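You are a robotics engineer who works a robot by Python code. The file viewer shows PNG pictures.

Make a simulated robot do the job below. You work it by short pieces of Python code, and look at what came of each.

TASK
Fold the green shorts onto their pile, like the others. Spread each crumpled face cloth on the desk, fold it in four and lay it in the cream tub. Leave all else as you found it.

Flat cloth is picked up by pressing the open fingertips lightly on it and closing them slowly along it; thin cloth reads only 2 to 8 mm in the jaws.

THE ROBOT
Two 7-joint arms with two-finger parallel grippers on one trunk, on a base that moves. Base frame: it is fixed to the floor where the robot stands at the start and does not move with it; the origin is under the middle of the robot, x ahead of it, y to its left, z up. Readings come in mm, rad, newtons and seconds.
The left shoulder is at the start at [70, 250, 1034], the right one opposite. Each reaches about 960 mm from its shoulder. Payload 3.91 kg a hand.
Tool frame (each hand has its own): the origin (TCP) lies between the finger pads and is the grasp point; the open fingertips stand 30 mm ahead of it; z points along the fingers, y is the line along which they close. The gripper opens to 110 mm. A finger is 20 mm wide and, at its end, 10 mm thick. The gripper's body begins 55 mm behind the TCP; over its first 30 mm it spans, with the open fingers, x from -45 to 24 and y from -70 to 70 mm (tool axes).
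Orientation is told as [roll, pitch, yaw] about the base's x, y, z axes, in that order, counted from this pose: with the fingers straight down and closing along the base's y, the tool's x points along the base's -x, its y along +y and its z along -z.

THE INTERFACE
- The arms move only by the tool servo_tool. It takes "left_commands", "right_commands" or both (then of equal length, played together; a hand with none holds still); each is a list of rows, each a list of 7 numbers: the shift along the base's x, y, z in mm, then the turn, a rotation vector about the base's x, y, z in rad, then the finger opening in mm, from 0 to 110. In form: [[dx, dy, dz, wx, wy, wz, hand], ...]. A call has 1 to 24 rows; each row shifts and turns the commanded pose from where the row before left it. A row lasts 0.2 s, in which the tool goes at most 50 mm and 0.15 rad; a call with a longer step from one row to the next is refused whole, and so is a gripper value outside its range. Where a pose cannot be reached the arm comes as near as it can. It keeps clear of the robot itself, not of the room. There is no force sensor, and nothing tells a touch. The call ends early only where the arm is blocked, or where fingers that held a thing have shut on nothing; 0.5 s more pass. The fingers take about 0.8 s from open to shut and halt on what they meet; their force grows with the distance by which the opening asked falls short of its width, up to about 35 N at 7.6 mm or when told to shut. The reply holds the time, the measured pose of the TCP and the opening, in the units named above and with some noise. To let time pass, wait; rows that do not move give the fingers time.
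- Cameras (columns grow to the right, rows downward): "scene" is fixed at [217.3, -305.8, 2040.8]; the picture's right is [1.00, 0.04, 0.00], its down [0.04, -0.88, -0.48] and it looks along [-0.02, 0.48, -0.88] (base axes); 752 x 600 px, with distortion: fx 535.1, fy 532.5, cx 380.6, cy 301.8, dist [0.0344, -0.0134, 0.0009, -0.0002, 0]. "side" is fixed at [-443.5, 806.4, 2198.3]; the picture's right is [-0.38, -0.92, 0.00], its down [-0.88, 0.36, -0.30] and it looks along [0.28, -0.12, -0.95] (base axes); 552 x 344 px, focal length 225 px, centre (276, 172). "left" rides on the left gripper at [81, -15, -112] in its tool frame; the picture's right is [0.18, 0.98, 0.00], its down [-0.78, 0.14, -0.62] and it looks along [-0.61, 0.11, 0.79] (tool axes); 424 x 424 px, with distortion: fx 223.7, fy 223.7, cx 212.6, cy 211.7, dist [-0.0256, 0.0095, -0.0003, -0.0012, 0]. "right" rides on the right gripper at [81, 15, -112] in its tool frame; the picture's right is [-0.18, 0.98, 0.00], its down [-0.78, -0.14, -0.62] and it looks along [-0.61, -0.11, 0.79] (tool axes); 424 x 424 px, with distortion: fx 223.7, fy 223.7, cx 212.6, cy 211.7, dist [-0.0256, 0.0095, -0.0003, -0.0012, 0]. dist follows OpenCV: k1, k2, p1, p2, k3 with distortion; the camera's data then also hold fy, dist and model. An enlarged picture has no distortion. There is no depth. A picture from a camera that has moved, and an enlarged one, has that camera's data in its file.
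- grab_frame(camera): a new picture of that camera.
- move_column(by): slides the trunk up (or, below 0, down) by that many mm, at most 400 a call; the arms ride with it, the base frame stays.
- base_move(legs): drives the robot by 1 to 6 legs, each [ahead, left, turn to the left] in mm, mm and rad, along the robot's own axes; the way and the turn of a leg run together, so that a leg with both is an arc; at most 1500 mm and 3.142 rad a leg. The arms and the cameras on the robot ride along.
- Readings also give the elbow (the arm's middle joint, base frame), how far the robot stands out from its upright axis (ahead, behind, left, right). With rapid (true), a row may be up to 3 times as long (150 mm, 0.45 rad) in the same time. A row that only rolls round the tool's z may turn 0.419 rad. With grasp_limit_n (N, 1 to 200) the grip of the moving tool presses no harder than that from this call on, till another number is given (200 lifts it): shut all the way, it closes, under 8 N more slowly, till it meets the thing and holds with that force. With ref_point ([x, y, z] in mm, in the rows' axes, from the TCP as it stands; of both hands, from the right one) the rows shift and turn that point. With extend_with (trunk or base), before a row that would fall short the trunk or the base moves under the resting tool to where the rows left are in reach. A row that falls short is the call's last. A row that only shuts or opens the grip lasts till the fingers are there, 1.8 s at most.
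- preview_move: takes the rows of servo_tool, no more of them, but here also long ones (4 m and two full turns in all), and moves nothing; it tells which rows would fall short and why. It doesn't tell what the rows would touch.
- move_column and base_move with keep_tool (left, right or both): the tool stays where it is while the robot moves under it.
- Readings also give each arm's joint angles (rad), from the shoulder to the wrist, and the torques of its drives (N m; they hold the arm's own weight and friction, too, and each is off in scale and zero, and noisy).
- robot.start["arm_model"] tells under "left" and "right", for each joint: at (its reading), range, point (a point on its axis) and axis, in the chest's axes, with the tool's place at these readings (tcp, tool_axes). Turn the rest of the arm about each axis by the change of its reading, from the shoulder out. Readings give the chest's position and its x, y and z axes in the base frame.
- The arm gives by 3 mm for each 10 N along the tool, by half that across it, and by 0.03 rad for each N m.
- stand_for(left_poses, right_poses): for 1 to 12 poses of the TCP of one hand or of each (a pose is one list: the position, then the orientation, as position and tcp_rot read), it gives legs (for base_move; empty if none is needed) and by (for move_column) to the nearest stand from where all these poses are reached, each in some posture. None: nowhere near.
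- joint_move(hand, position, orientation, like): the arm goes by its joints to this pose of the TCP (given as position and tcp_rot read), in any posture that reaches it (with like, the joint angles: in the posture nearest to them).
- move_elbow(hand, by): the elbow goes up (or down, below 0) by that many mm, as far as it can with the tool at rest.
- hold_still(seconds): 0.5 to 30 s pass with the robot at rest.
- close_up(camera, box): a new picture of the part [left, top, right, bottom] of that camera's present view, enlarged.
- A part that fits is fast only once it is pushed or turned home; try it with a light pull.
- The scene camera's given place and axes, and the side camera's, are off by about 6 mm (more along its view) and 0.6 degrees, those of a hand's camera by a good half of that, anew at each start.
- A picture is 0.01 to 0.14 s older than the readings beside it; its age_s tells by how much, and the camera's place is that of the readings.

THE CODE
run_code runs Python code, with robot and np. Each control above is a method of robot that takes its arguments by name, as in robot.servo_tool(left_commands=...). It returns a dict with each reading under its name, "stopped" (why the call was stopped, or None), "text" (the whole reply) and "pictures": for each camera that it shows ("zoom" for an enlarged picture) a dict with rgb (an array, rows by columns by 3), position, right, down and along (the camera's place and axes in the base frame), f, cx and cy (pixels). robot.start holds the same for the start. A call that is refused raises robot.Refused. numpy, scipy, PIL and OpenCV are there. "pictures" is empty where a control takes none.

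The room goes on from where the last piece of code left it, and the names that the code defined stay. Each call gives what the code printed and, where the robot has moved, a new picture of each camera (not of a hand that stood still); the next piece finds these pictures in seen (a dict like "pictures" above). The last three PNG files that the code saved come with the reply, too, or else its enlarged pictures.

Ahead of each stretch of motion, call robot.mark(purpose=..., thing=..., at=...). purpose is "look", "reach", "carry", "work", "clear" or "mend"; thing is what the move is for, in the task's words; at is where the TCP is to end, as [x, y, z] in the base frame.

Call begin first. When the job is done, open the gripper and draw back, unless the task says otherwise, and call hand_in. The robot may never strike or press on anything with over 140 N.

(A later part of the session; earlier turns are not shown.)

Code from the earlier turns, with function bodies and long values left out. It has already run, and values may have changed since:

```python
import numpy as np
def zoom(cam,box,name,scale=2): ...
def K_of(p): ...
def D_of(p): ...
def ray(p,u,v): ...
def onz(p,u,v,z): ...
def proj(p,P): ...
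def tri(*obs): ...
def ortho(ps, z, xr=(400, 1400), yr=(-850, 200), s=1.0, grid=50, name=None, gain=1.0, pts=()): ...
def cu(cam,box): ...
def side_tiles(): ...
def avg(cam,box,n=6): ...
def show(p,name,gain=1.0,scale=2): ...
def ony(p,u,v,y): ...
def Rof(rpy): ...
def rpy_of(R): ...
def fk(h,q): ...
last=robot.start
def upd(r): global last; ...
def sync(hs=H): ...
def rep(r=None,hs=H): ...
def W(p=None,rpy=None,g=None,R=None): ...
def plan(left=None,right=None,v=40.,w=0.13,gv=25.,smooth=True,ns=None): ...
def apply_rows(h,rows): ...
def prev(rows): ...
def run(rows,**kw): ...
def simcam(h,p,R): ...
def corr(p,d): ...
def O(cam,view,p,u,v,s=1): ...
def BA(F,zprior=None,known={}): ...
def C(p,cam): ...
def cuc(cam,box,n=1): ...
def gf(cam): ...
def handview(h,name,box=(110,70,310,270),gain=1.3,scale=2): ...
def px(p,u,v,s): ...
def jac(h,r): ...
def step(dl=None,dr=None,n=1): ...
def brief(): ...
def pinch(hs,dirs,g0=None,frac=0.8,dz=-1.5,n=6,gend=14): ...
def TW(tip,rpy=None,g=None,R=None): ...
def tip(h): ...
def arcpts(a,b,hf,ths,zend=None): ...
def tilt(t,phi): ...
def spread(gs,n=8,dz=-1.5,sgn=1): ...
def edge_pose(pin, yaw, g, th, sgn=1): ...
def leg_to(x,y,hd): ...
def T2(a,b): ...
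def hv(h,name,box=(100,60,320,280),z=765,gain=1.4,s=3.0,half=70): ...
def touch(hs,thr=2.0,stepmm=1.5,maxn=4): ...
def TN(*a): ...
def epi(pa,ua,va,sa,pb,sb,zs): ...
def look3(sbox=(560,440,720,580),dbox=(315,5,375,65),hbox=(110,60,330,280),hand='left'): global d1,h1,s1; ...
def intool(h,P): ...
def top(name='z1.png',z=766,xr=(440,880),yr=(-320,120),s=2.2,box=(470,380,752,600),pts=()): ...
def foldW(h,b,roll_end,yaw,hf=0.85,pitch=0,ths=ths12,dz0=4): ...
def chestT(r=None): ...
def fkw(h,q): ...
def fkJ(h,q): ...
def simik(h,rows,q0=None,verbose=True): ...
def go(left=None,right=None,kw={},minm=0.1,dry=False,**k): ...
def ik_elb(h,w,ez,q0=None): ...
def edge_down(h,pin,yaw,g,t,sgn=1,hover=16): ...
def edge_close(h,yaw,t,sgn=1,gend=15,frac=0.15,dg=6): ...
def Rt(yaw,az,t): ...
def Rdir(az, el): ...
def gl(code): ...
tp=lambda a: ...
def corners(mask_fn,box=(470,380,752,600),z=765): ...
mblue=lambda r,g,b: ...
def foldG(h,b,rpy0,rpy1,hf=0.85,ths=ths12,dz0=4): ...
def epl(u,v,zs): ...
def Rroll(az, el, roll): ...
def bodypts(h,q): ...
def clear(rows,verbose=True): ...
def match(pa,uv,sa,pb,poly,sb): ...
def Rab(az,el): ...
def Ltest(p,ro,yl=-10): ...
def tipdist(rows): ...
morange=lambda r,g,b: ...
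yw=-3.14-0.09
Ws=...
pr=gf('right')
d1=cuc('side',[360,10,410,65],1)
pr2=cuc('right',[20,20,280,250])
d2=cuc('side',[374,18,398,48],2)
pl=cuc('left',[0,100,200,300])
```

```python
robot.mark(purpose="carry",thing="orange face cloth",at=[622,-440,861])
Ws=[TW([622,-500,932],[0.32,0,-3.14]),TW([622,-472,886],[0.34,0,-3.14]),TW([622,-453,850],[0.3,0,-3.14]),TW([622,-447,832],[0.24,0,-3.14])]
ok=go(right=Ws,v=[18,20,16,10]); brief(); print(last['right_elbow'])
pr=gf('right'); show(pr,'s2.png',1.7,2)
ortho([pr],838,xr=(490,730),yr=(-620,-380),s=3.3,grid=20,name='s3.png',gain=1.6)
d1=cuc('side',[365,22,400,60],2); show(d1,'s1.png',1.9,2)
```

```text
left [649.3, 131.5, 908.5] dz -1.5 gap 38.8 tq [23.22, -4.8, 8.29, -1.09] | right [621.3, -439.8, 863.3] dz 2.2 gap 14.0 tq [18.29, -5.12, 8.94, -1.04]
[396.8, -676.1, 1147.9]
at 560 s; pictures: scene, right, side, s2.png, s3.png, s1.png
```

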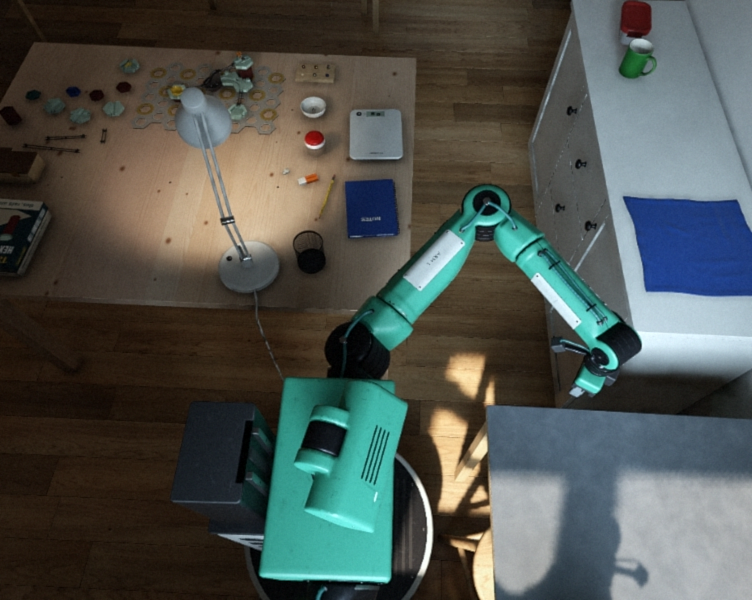

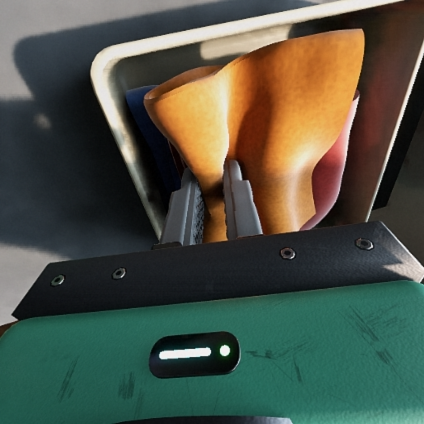

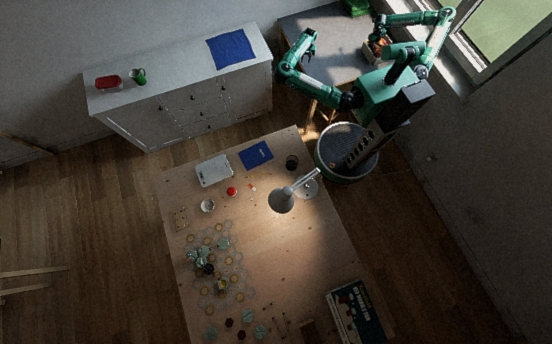

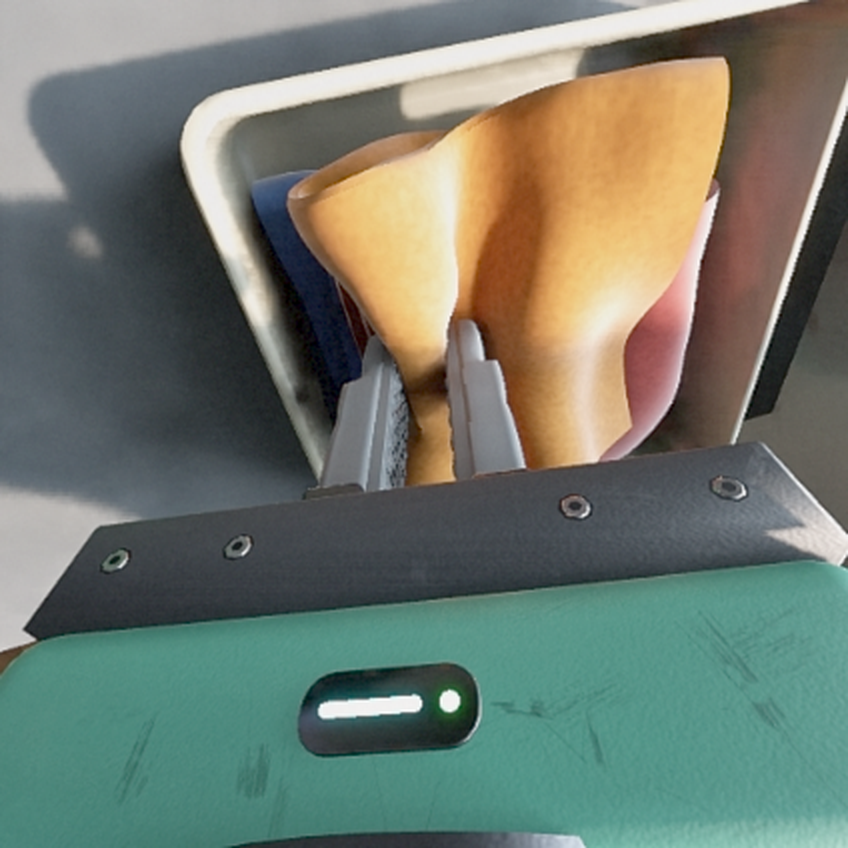

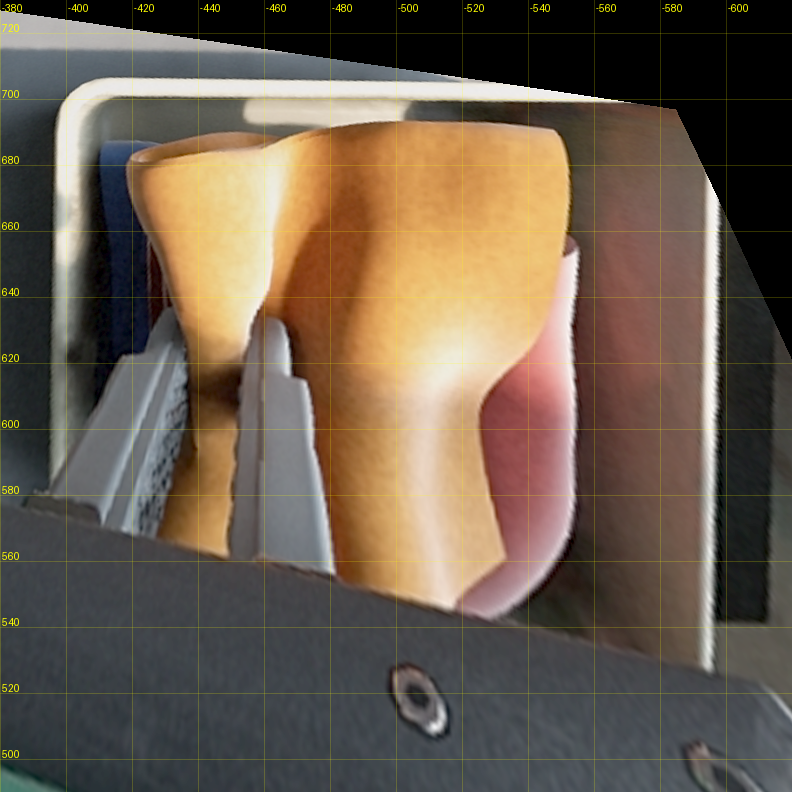

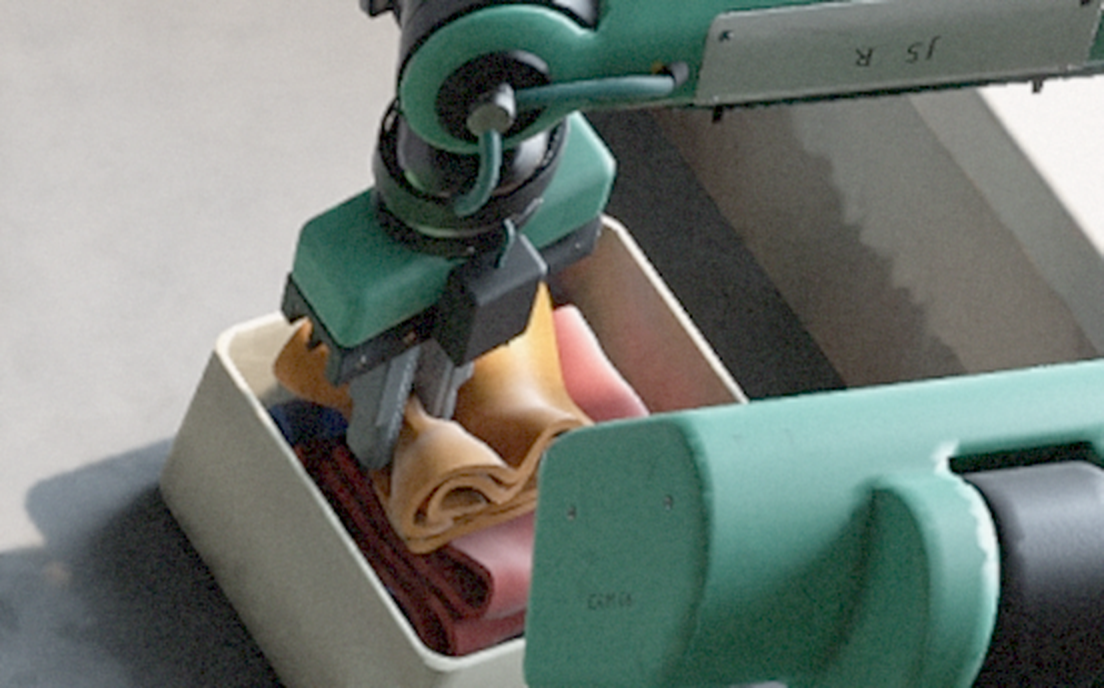

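```python
robot.mark(purpose="clear",thing="orange face cloth",at=[640,-470,945])
ok=go(right=[TW([622,-444,835],[0.16,0,-3.14],22),TW([622,-441,839],[0.08,0,-3.14],34),TW([622,-443,880],[0,0,-3.14],36),TW([640,-470,915],[0,0,-3.14],36)],v=[12,12,16,25],gv=7); brief()
pr=gf('right'); show(pr,'s2.png',1.7,2)
ortho([pr],842,xr=(490,730),yr=(-620,-380),s=3.3,grid=20,name='s3.png',gain=1.6)
d1=cuc('side',[365,22,400,60],2); show(d1,'s1.png',1.9,2)
```

```text
left [649.4, 131.1, 908.5] dz -1.5 gap 38.8 tq [24.55, -5.09, 7.83, -0.82] | right [639.8, -469.8, 946.5] dz 1.5 gap 36.6 tq [18.53, -8.2, 10.41, -1.83]
at 563 s; pictures: scene, right, side, s2.png, s3.png, s1.png
```

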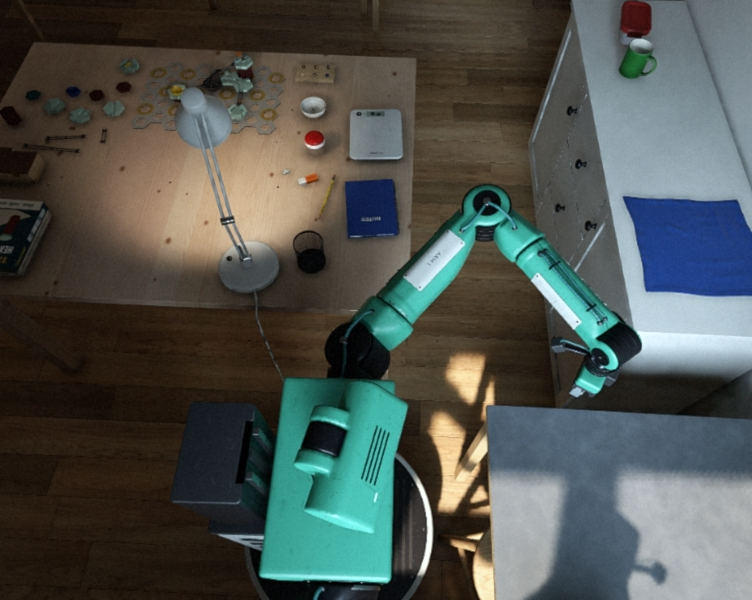

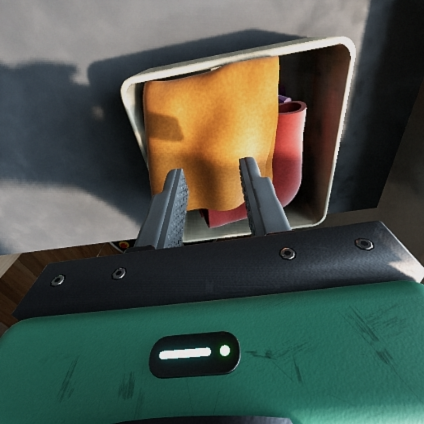

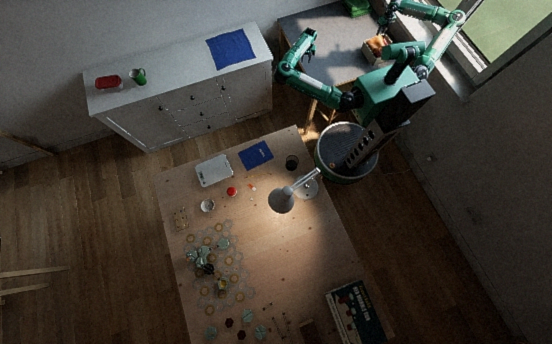

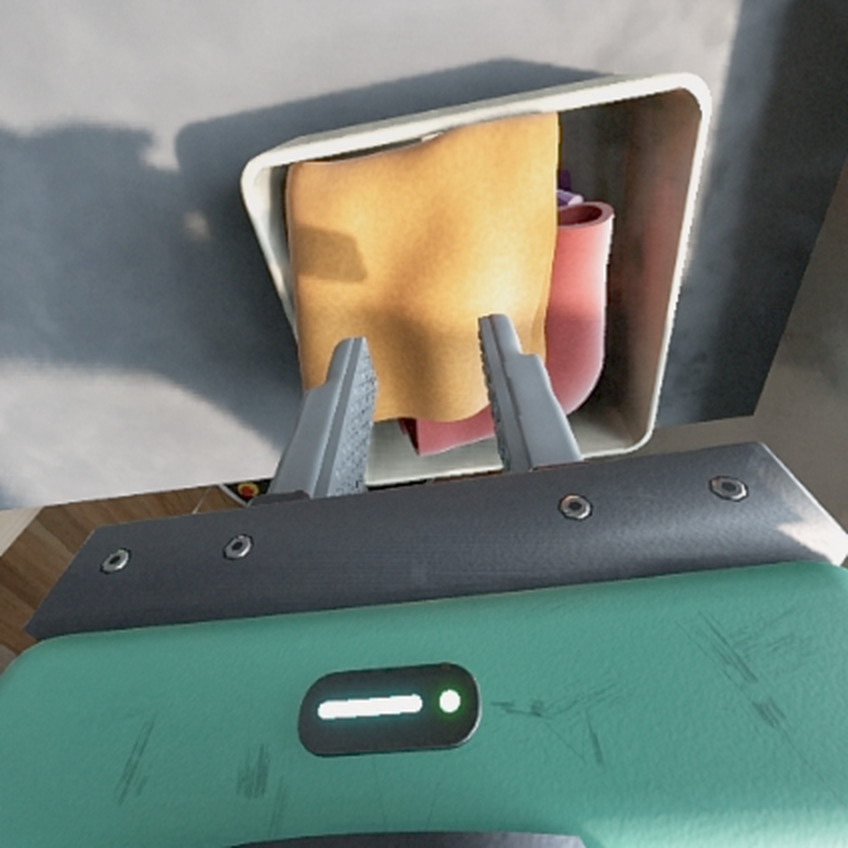

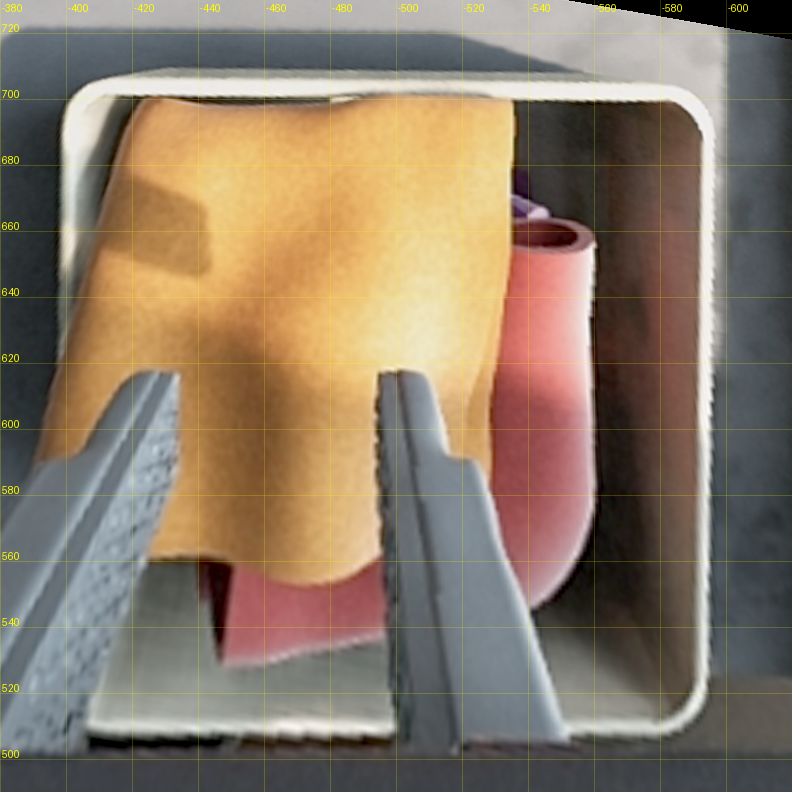

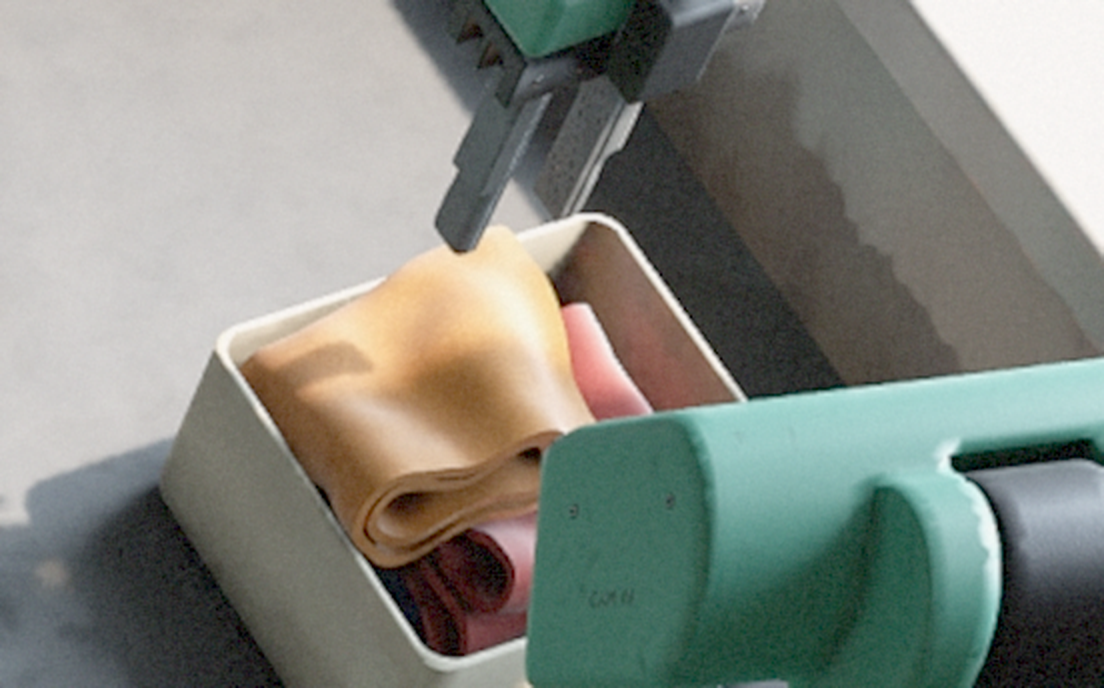

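```python
pr2=cuc('right',[120,30,320,230]); show(pr2,'s2.png',1.3,2)
d2=cuc('side',[368,32,392,56],3); show(d2,'s1.png',1.9,2)
pl=cuc('left',[0,100,200,300])
```

```text
at 563 s; pictures: s2.png, s1.png
```

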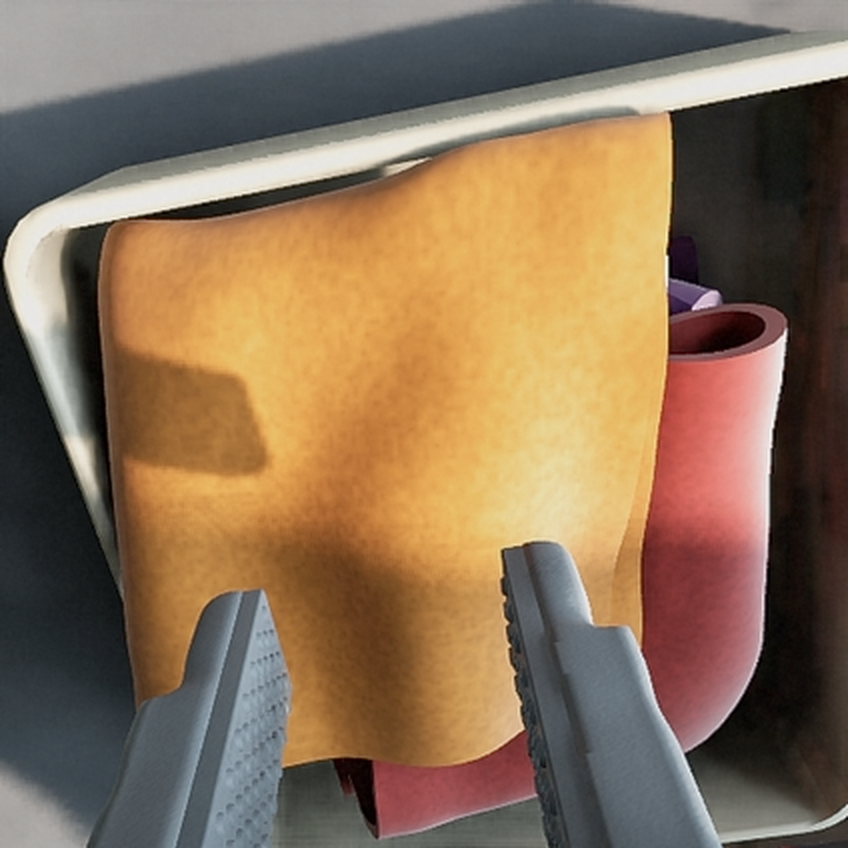

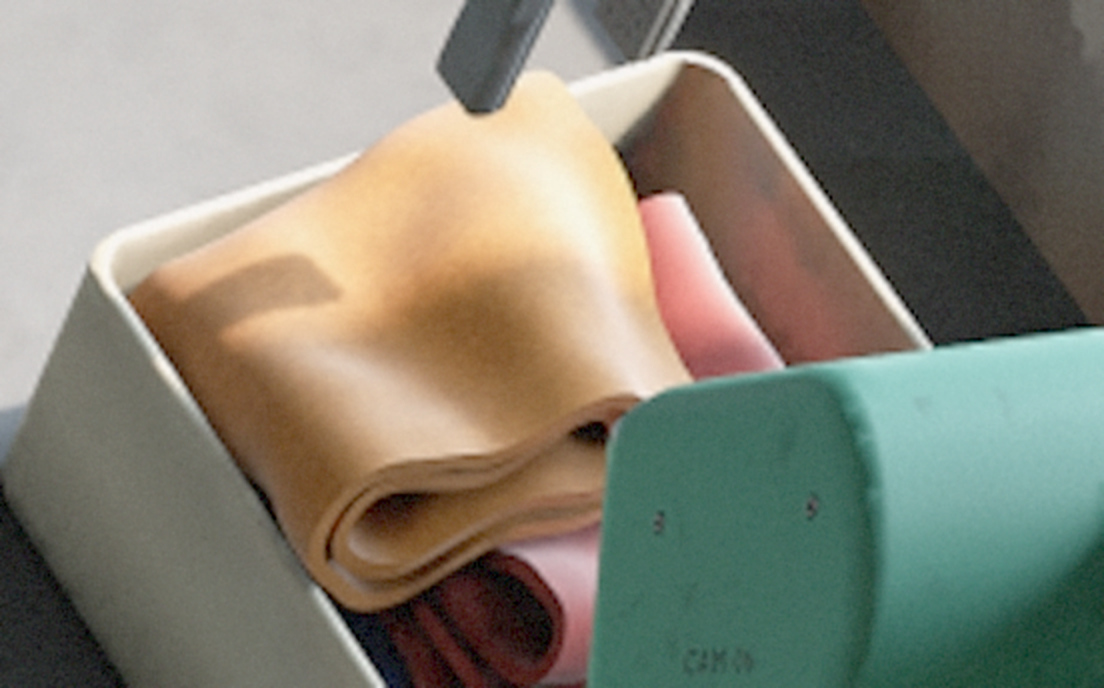

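```python
print('far-right',TN((pr2,668,114,2),(d2,552,73,2)))
print('far-left',TN((pr2,112,224,2),(d2,148,280,2)))
near=[(345,490),(390,462),(480,455),(540,430),(600,400),(640,397)]
for uv in [(290,766),(340,757),(400,762),(450,766),(500,745)]: print('near edge',uv,match(pr2,uv,2,d2,near,2))
far=[(148,280),(240,232),(340,170),(400,125),(450,100),(552,73)]
for uv in [(200,220),(300,200),(400,172),(470,145),(580,122)]: print('far edge',uv,match(pr2,uv,2,d2,far,2))
print('rim corner',TN((pr2,25,225,2),(d2,103,250,2)),'red fold',TN((pr2,770,325,2),(d2,672,197,2)))
for (u,v) in [(308,555),(370,610),(385,465),(600,500)]:
    o,d=ray(d2,*px(d2,u,v,2)); print((u,v),[(o+d*(x-o[0])/d[0]).round().tolist() for x in (560,570,580)])
print('shadow edge pt',TN((pr2,266,468,2),(d2,343,298,2)),TN((pr2,245,375,2),(d2,300,257,2)))
```

```text
far-right (array([ 698.8, -535.6,  843.2]), [1.1, 1.1])
far-left (array([ 697.3, -419.6,  818.8]), [1.6, 1.6])
near edge (290, 766) (array([ 575., -432.,  862.]), 0.1, array([473., 456.]))
near edge (340, 757) (array([ 576., -446.,  862.]), 0.0, array([518., 439.]))
near edge (400, 762) (array([ 575., -462.,  866.]), 0.0, array([580., 410.]))
near edge (450, 766) (array([ 572., -474.,  868.]), 0.0, array([629., 398.]))
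near edge (500, 745) (array([ 575., -486.,  863.]), 2.8, array([640., 397.]))
far edge (200, 220) (array([ 696., -439.,  823.]), 0.1, array([212., 247.]))
far edge (300, 200) (array([ 697., -462.,  830.]), 0.1, array([296., 197.]))
far edge (400, 172) (array([ 699., -483.,  838.]), 0.0, array([372., 146.]))
far edge (470, 145) (array([ 701., -498.,  841.]), 0.0, array([418., 116.]))
far edge (580, 122) (array([ 701., -518.,  842.]), 0.0, array([487.,  90.]))
rim corner (array([ 701.8, -404. ,  829.8]), [1.0, 1.0]) red fold (array([ 656.4, -558.1,  832. ]), [1.9, 1.9])
(308, 555) [[560.0, -372.0, 866.0], [570.0, -384.0, 852.0], [580.0, -396.0, 839.0]]
(370, 610) [[560.0, -405.0, 836.0], [570.0, -417.0, 822.0], [580.0, -429.0, 809.0]]
(385, 465) [[560.0, -384.0, 890.0], [570.0, -396.0, 877.0], [580.0, -407.0, 864.0]]
(600, 500) [[560.0, -469.0, 848.0], [570.0, -481.0, 835.0], [580.0, -494.0, 821.0]]
shadow edge pt (array([ 648.5, -443. ,  845.3]), [0.5, 0.5]) (array([ 668.3, -442.9,  841.5]), [0.7, 0.7])
at 563 s; pictures: none, as the robot has not moved
```

```python
robot.mark(purpose="mend",thing="orange face cloth",at=[597,-407,867])
Ws=[TW([612,-392,900],[0.05,0,-3.14],4),TW([604,-366,862],[0.1,0,-3.14],0),TW([603,-370,838],[0.1,0,-3.14],0),TW([596,-411,837],[0.1,0,-3.14],0)]
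ok=go(right=Ws,v=[32,22,14,9],gv=14); brief()
pr=gf('right'); show(pr,'s2.png',1.7,2)
d2=cuc('side',[368,32,392,56],2); show(d2,'s1.png',1.9,2)
```

```text
left [649.3, 131.1, 908.7] dz -1.3 gap 38.8 tq [24.08, -4.27, 8.06, -1.42] | right [595.6, -407.8, 868.0] dz 1.1 gap 0.0 tq [19.41, -5.99, 9.35, -1.24]
at 566 s; pictures: scene, right, side, s2.png, s1.png
```

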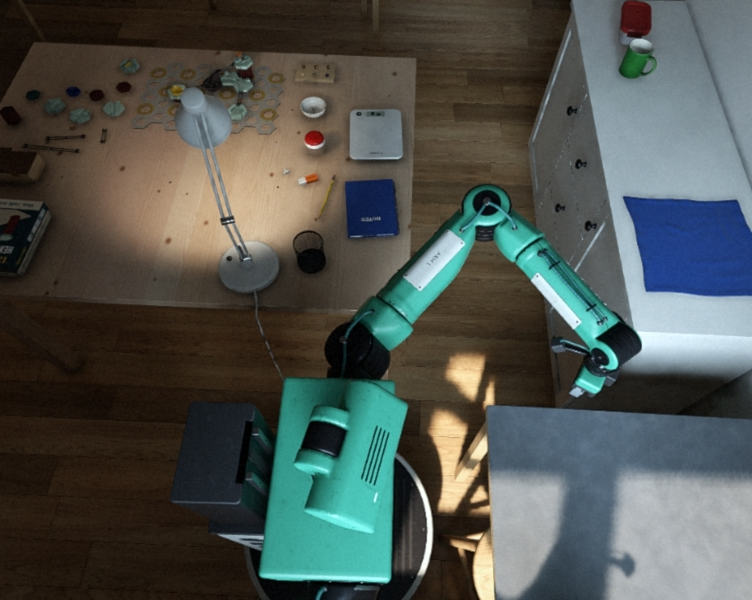

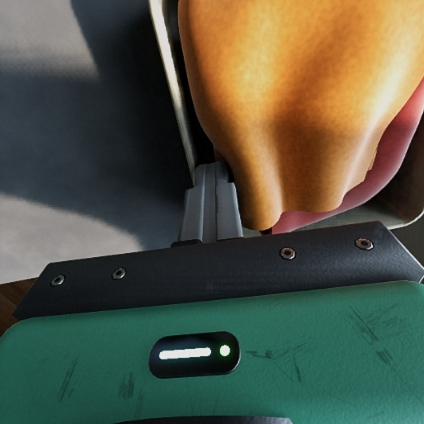

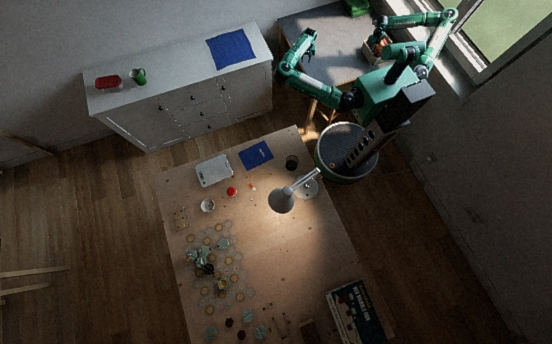

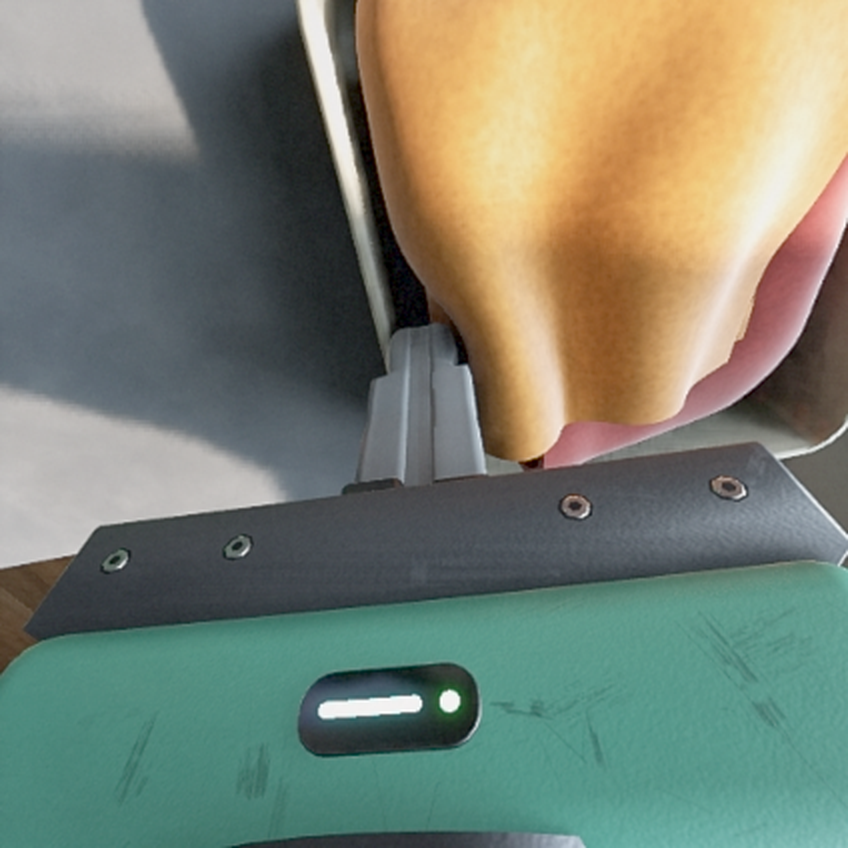

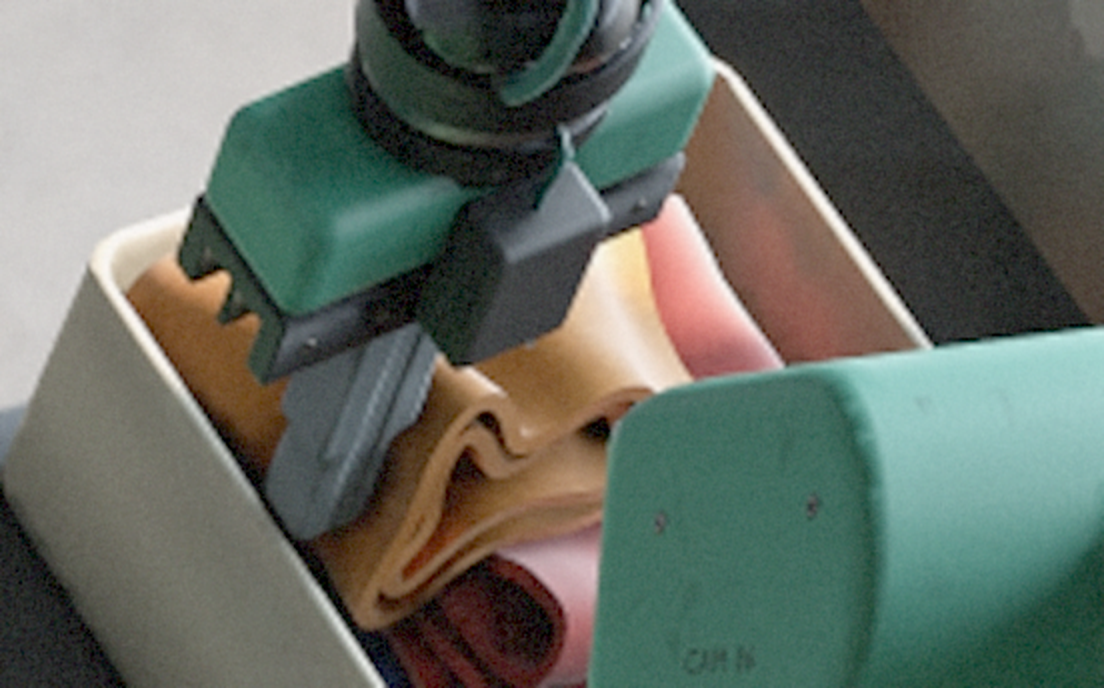

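```python
def onx(p,u,v,s,x):
    o,d=ray(p,*px(p,u,v,s)); return o+d*(x-o[0])/d[0]
topo=[(308,555),(320,515),(345,487),(390,460),(440,457),(480,453),(540,427),(600,398),(640,395)]
boto=[(308,555),(325,592),(370,612),(430,588),(500,547),(560,533),(600,524)]
for x in (570,575,580):
    A=np.array([onx(d2,u,v,2,x) for u,v in topo]); B=np.array([onx(d2,u,v,2,x) for u,v in boto])
    print(x,'top',np.linalg.norm(np.diff(A,axis=0),axis=1).sum().round(),A[[0,3,5,-1],1:].round().tolist(),'bot',np.linalg.norm(np.diff(B,axis=0),axis=1).sum().round(),B[[2,4,-1],1:].round().tolist())
pr3=cuc('right',[290,90,410,230]); show(pr3,'s2.png',1.7,2)
for (u,v) in [(735,337),(690,395),(660,425),(565,423)]:
    print((u,v),[onx(pr,u,v,2,x).round().tolist() for x in (570,575,580)])
```

```text
570 top 116.0 [[-384.0, 852.0], [-396.0, 878.0], [-428.0, 869.0], [-475.0, 871.0]] bot 117.0 [[-417.0, 821.0], [-453.0, 830.0], [-486.0, 825.0]]
575 top 116.0 [[-390.0, 846.0], [-402.0, 872.0], [-434.0, 863.0], [-481.0, 864.0]] bot 117.0 [[-423.0, 815.0], [-459.0, 823.0], [-493.0, 818.0]]
580 top 117.0 [[-396.0, 839.0], [-408.0, 865.0], [-440.0, 856.0], [-488.0, 858.0]] bot 118.0 [[-429.0, 808.0], [-466.0, 816.0], [-499.0, 812.0]]
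(735, 337) [[570.0, -538.0, 827.0], [575.0, -532.0, 834.0], [580.0, -526.0, 842.0]]
(690, 395) [[570.0, -501.0, 857.0], [575.0, -497.0, 863.0], [580.0, -493.0, 869.0]]
(660, 425) [[570.0, -484.0, 869.0], [575.0, -481.0, 875.0], [580.0, -477.0, 880.0]]
(565, 423) [[570.0, -455.0, 859.0], [575.0, -453.0, 865.0], [580.0, -451.0, 870.0]]
at 566 s; pictures: s2.png
```

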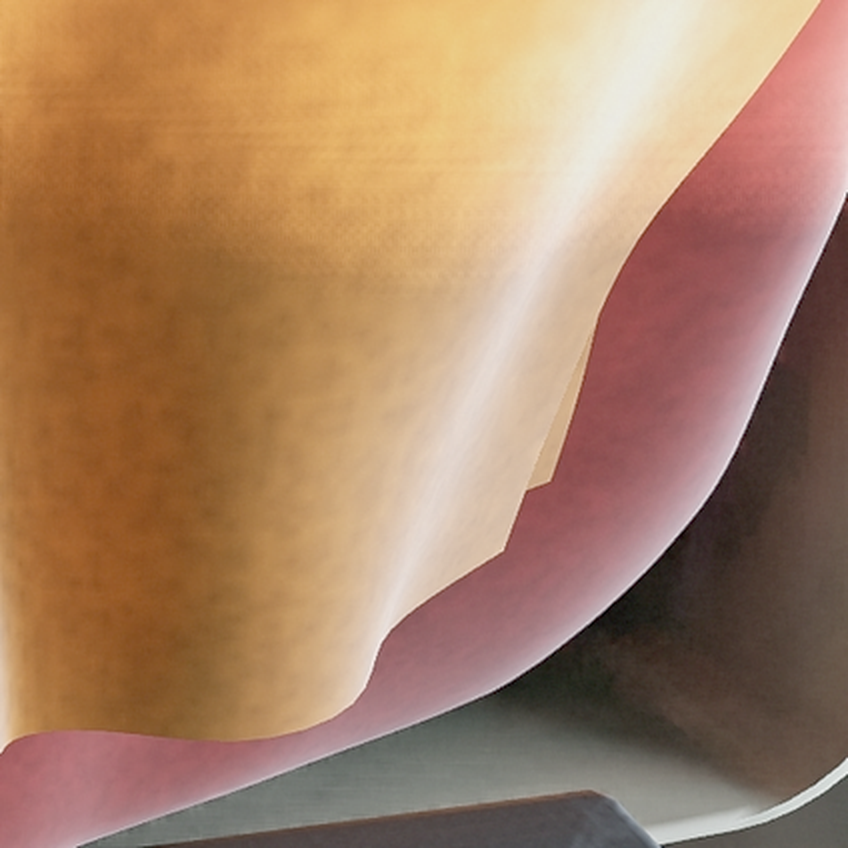

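```python
print(tip('right').round(),last['right_position'],last['right_finger_gap'])
robot.mark(purpose="mend",thing="orange face cloth",at=[612,-405,925])
Ws=[TW([598,-396,842],[0.1,0,-3.14],0),TW([603,-384,868],[0.06,0,-3.14],0),TW([612,-405,895],[0,0,-3.14],36)]
ok=go(right=Ws,v=[10,16,22],gv=14); brief()
pr=gf('right'); show(pr,'s2.png',1.6,2)
d2=cuc('side',[368,32,392,56],3); show(d2,'s1.png',1.9,2)
ortho([pr],845,xr=(490,730),yr=(-620,-370),s=3.3,grid=20,name='s3.png',gain=1.5)
```

```text
[ 596. -411.  837.] [595.6, -407.8, 868.0] 0.0
left [649.2, 131.1, 908.7] dz -1.3 gap 38.8 tq [24.03, -4.4, 6.97, -1.62] | right [612.0, -405.1, 926.4] dz 1.4 gap 36.0 tq [18.98, -7.25, 9.84, -2.2]
at 568 s; pictures: scene, right, side, s2.png, s1.png, s3.png
```

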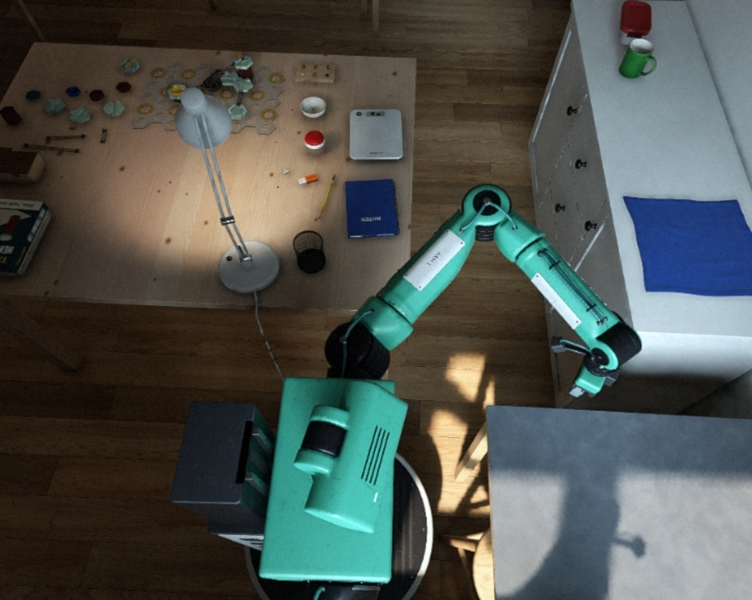

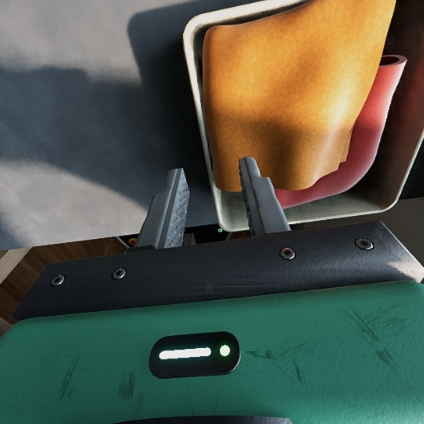

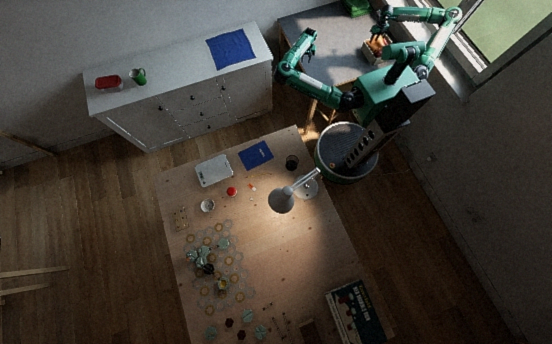

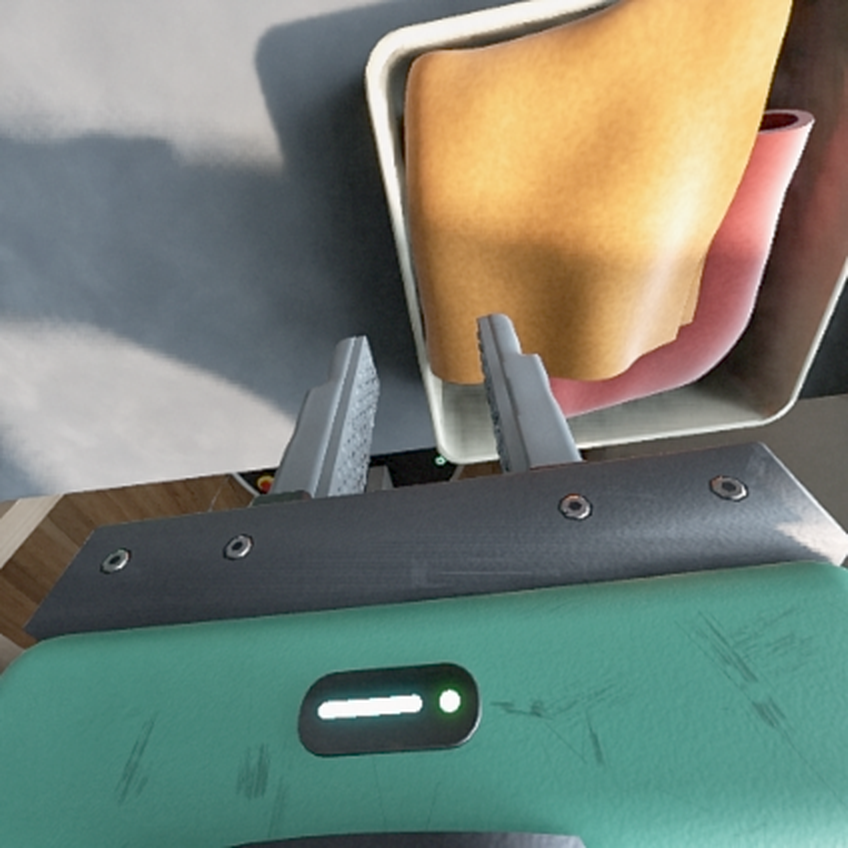

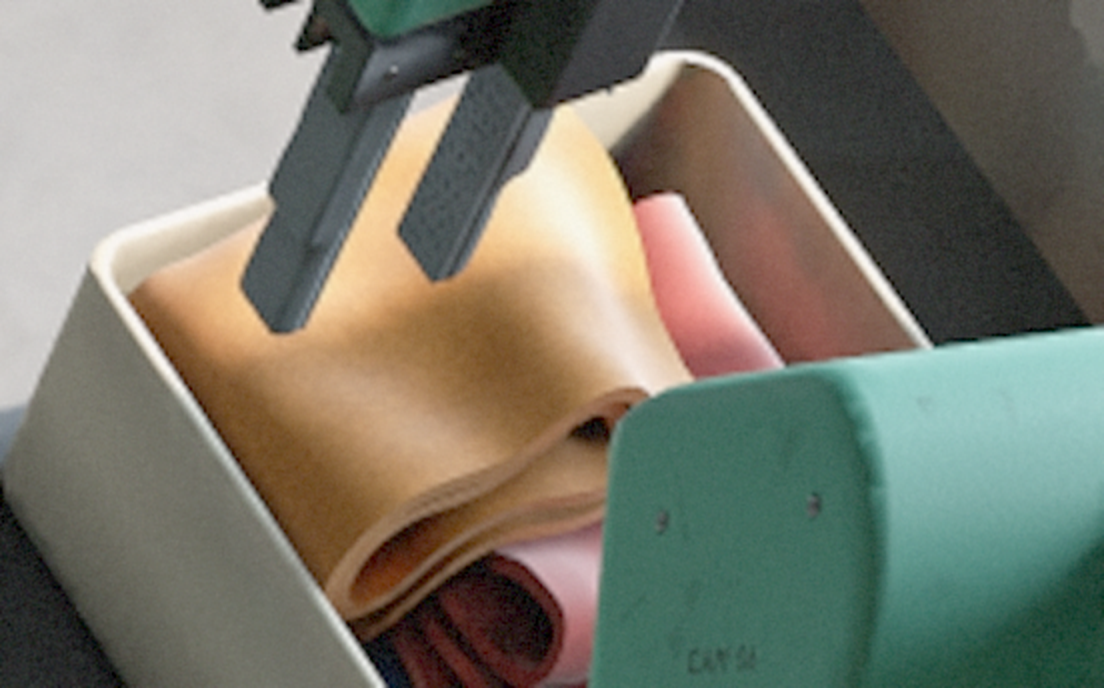

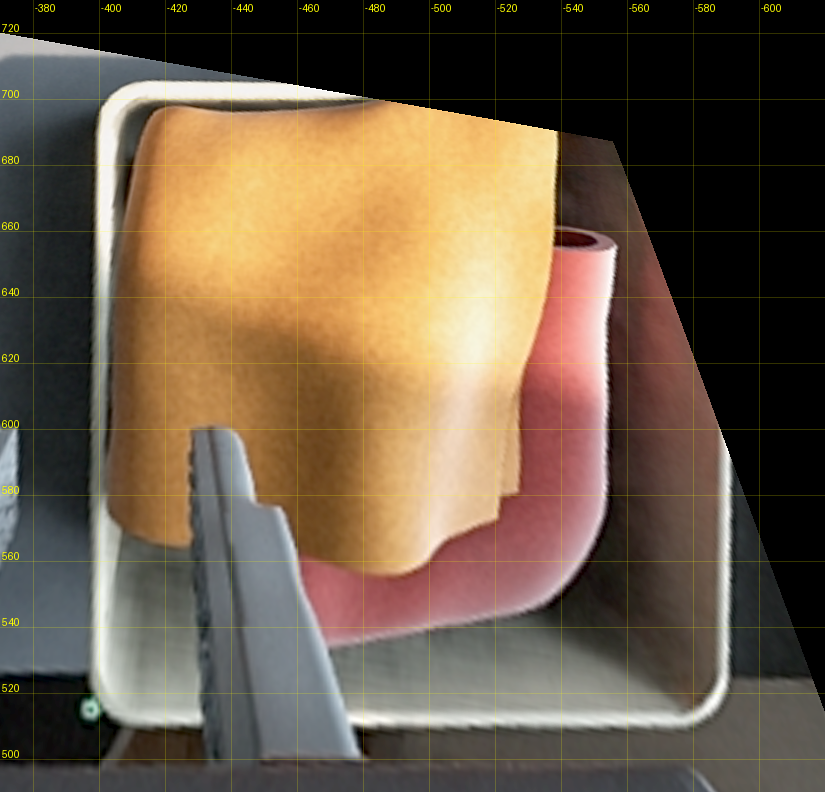

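```python
d3=cuc('side',[378,42,392,54],4); show(d3,'s1.png',2.2,2)
pr3=cuc('right',[270,90,400,220]); show(pr3,'s2.png',1.6,2)
near=[(330,590),(360,545),(400,505),(450,478),(500,460),(550,428),(600,397),(640,390)]
for uv in [(445,382),(475,383),(555,378),(590,380),(615,377),(630,365)]: print('near edge',uv,match(pr,uv,2,d2,near,2))
topo=[(352,620),(330,592),(355,545),(400,503),(450,477),(500,458),(550,427),(600,396),(640,389)]
boto=[(352,620),(365,638),(400,622),(450,575),(500,547),(560,533),(600,524)]
A=np.array([onx(d2,u,v,2,576) for u,v in topo]); B=np.array([onx(d2,u,v,2,576) for u,v in boto])
print(A[:,1:].round().tolist(),np.linalg.norm(np.diff(A,axis=0),axis=1).sum().round()); print(B[:,1:].round().tolist(),np.linalg.norm(np.diff(B,axis=0),axis=1).sum().round())
```

```text
near edge (445, 382) (array([ 573., -409.,  852.]), 0.0, array([385., 520.]))
near edge (475, 383) (array([ 574., -423.,  858.]), 0.1, array([440., 484.]))
near edge (555, 378) (array([ 575., -459.,  866.]), 0.0, array([569., 416.]))
near edge (590, 380) (array([ 573., -474.,  869.]), 0.0, array([627., 392.]))
near edge (615, 377) (array([ 574., -482.,  868.]), 2.8, array([640., 390.]))
near edge (630, 365) (array([ 577., -488.,  864.]), 4.4, array([640., 390.]))
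[[-419.0, 812.0], [-406.0, 827.0], [-406.0, 842.0], [-415.0, 853.0], [-428.0, 856.0], [-443.0, 857.0], [-456.0, 862.0], [-468.0, 868.0], [-481.0, 865.0]] 118.0
[[-419.0, 812.0], [-428.0, 803.0], [-438.0, 805.0], [-447.0, 817.0], [-461.0, 822.0], [-481.0, 819.0], [-494.0, 817.0]] 86.0
at 568 s; pictures: s1.png, s2.png
```

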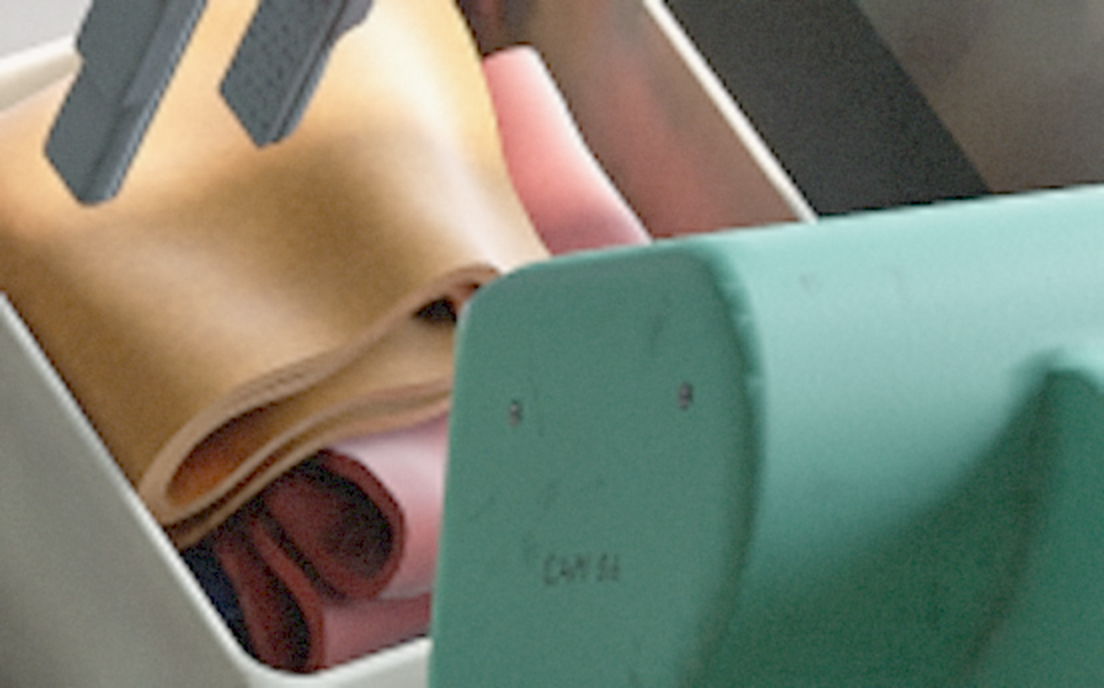

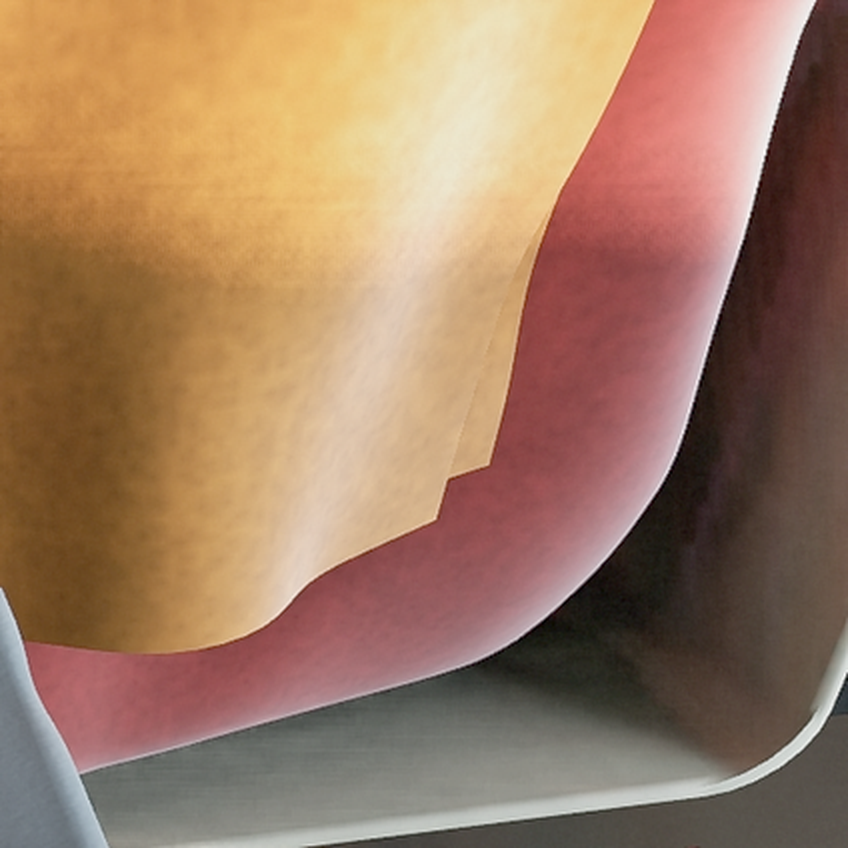

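```python
robot.mark(purpose="mend",thing="orange face cloth",at=[594,-514,863])
Ws=[TW([598,-490,890],[0,0,-3.14],0),TW([594,-510,860],[0,0,-3.14],0),TW([594,-511,845],[0,0,-3.14],0),TW([594,-515,833],[0,0,-3.14],0)]
ok=go(right=Ws,v=[30,18,10,7],gv=14); brief()
pr=gf('right'); show(pr,'s2.png',1.6,2)
d2=cuc('side',[368,32,392,56],2); show(d2,'s1.png',1.9,2)
```

```text
left [649.4, 131.1, 908.6] dz -1.4 gap 38.8 tq [23.51, -4.95, 7.97, -1.78] | right [593.6, -515.2, 864.0] dz 1.0 gap 0.0 tq [15.18, -7.69, 9.68, -0.93]
at 570 s; pictures: scene, right, side, s2.png, s1.png
```

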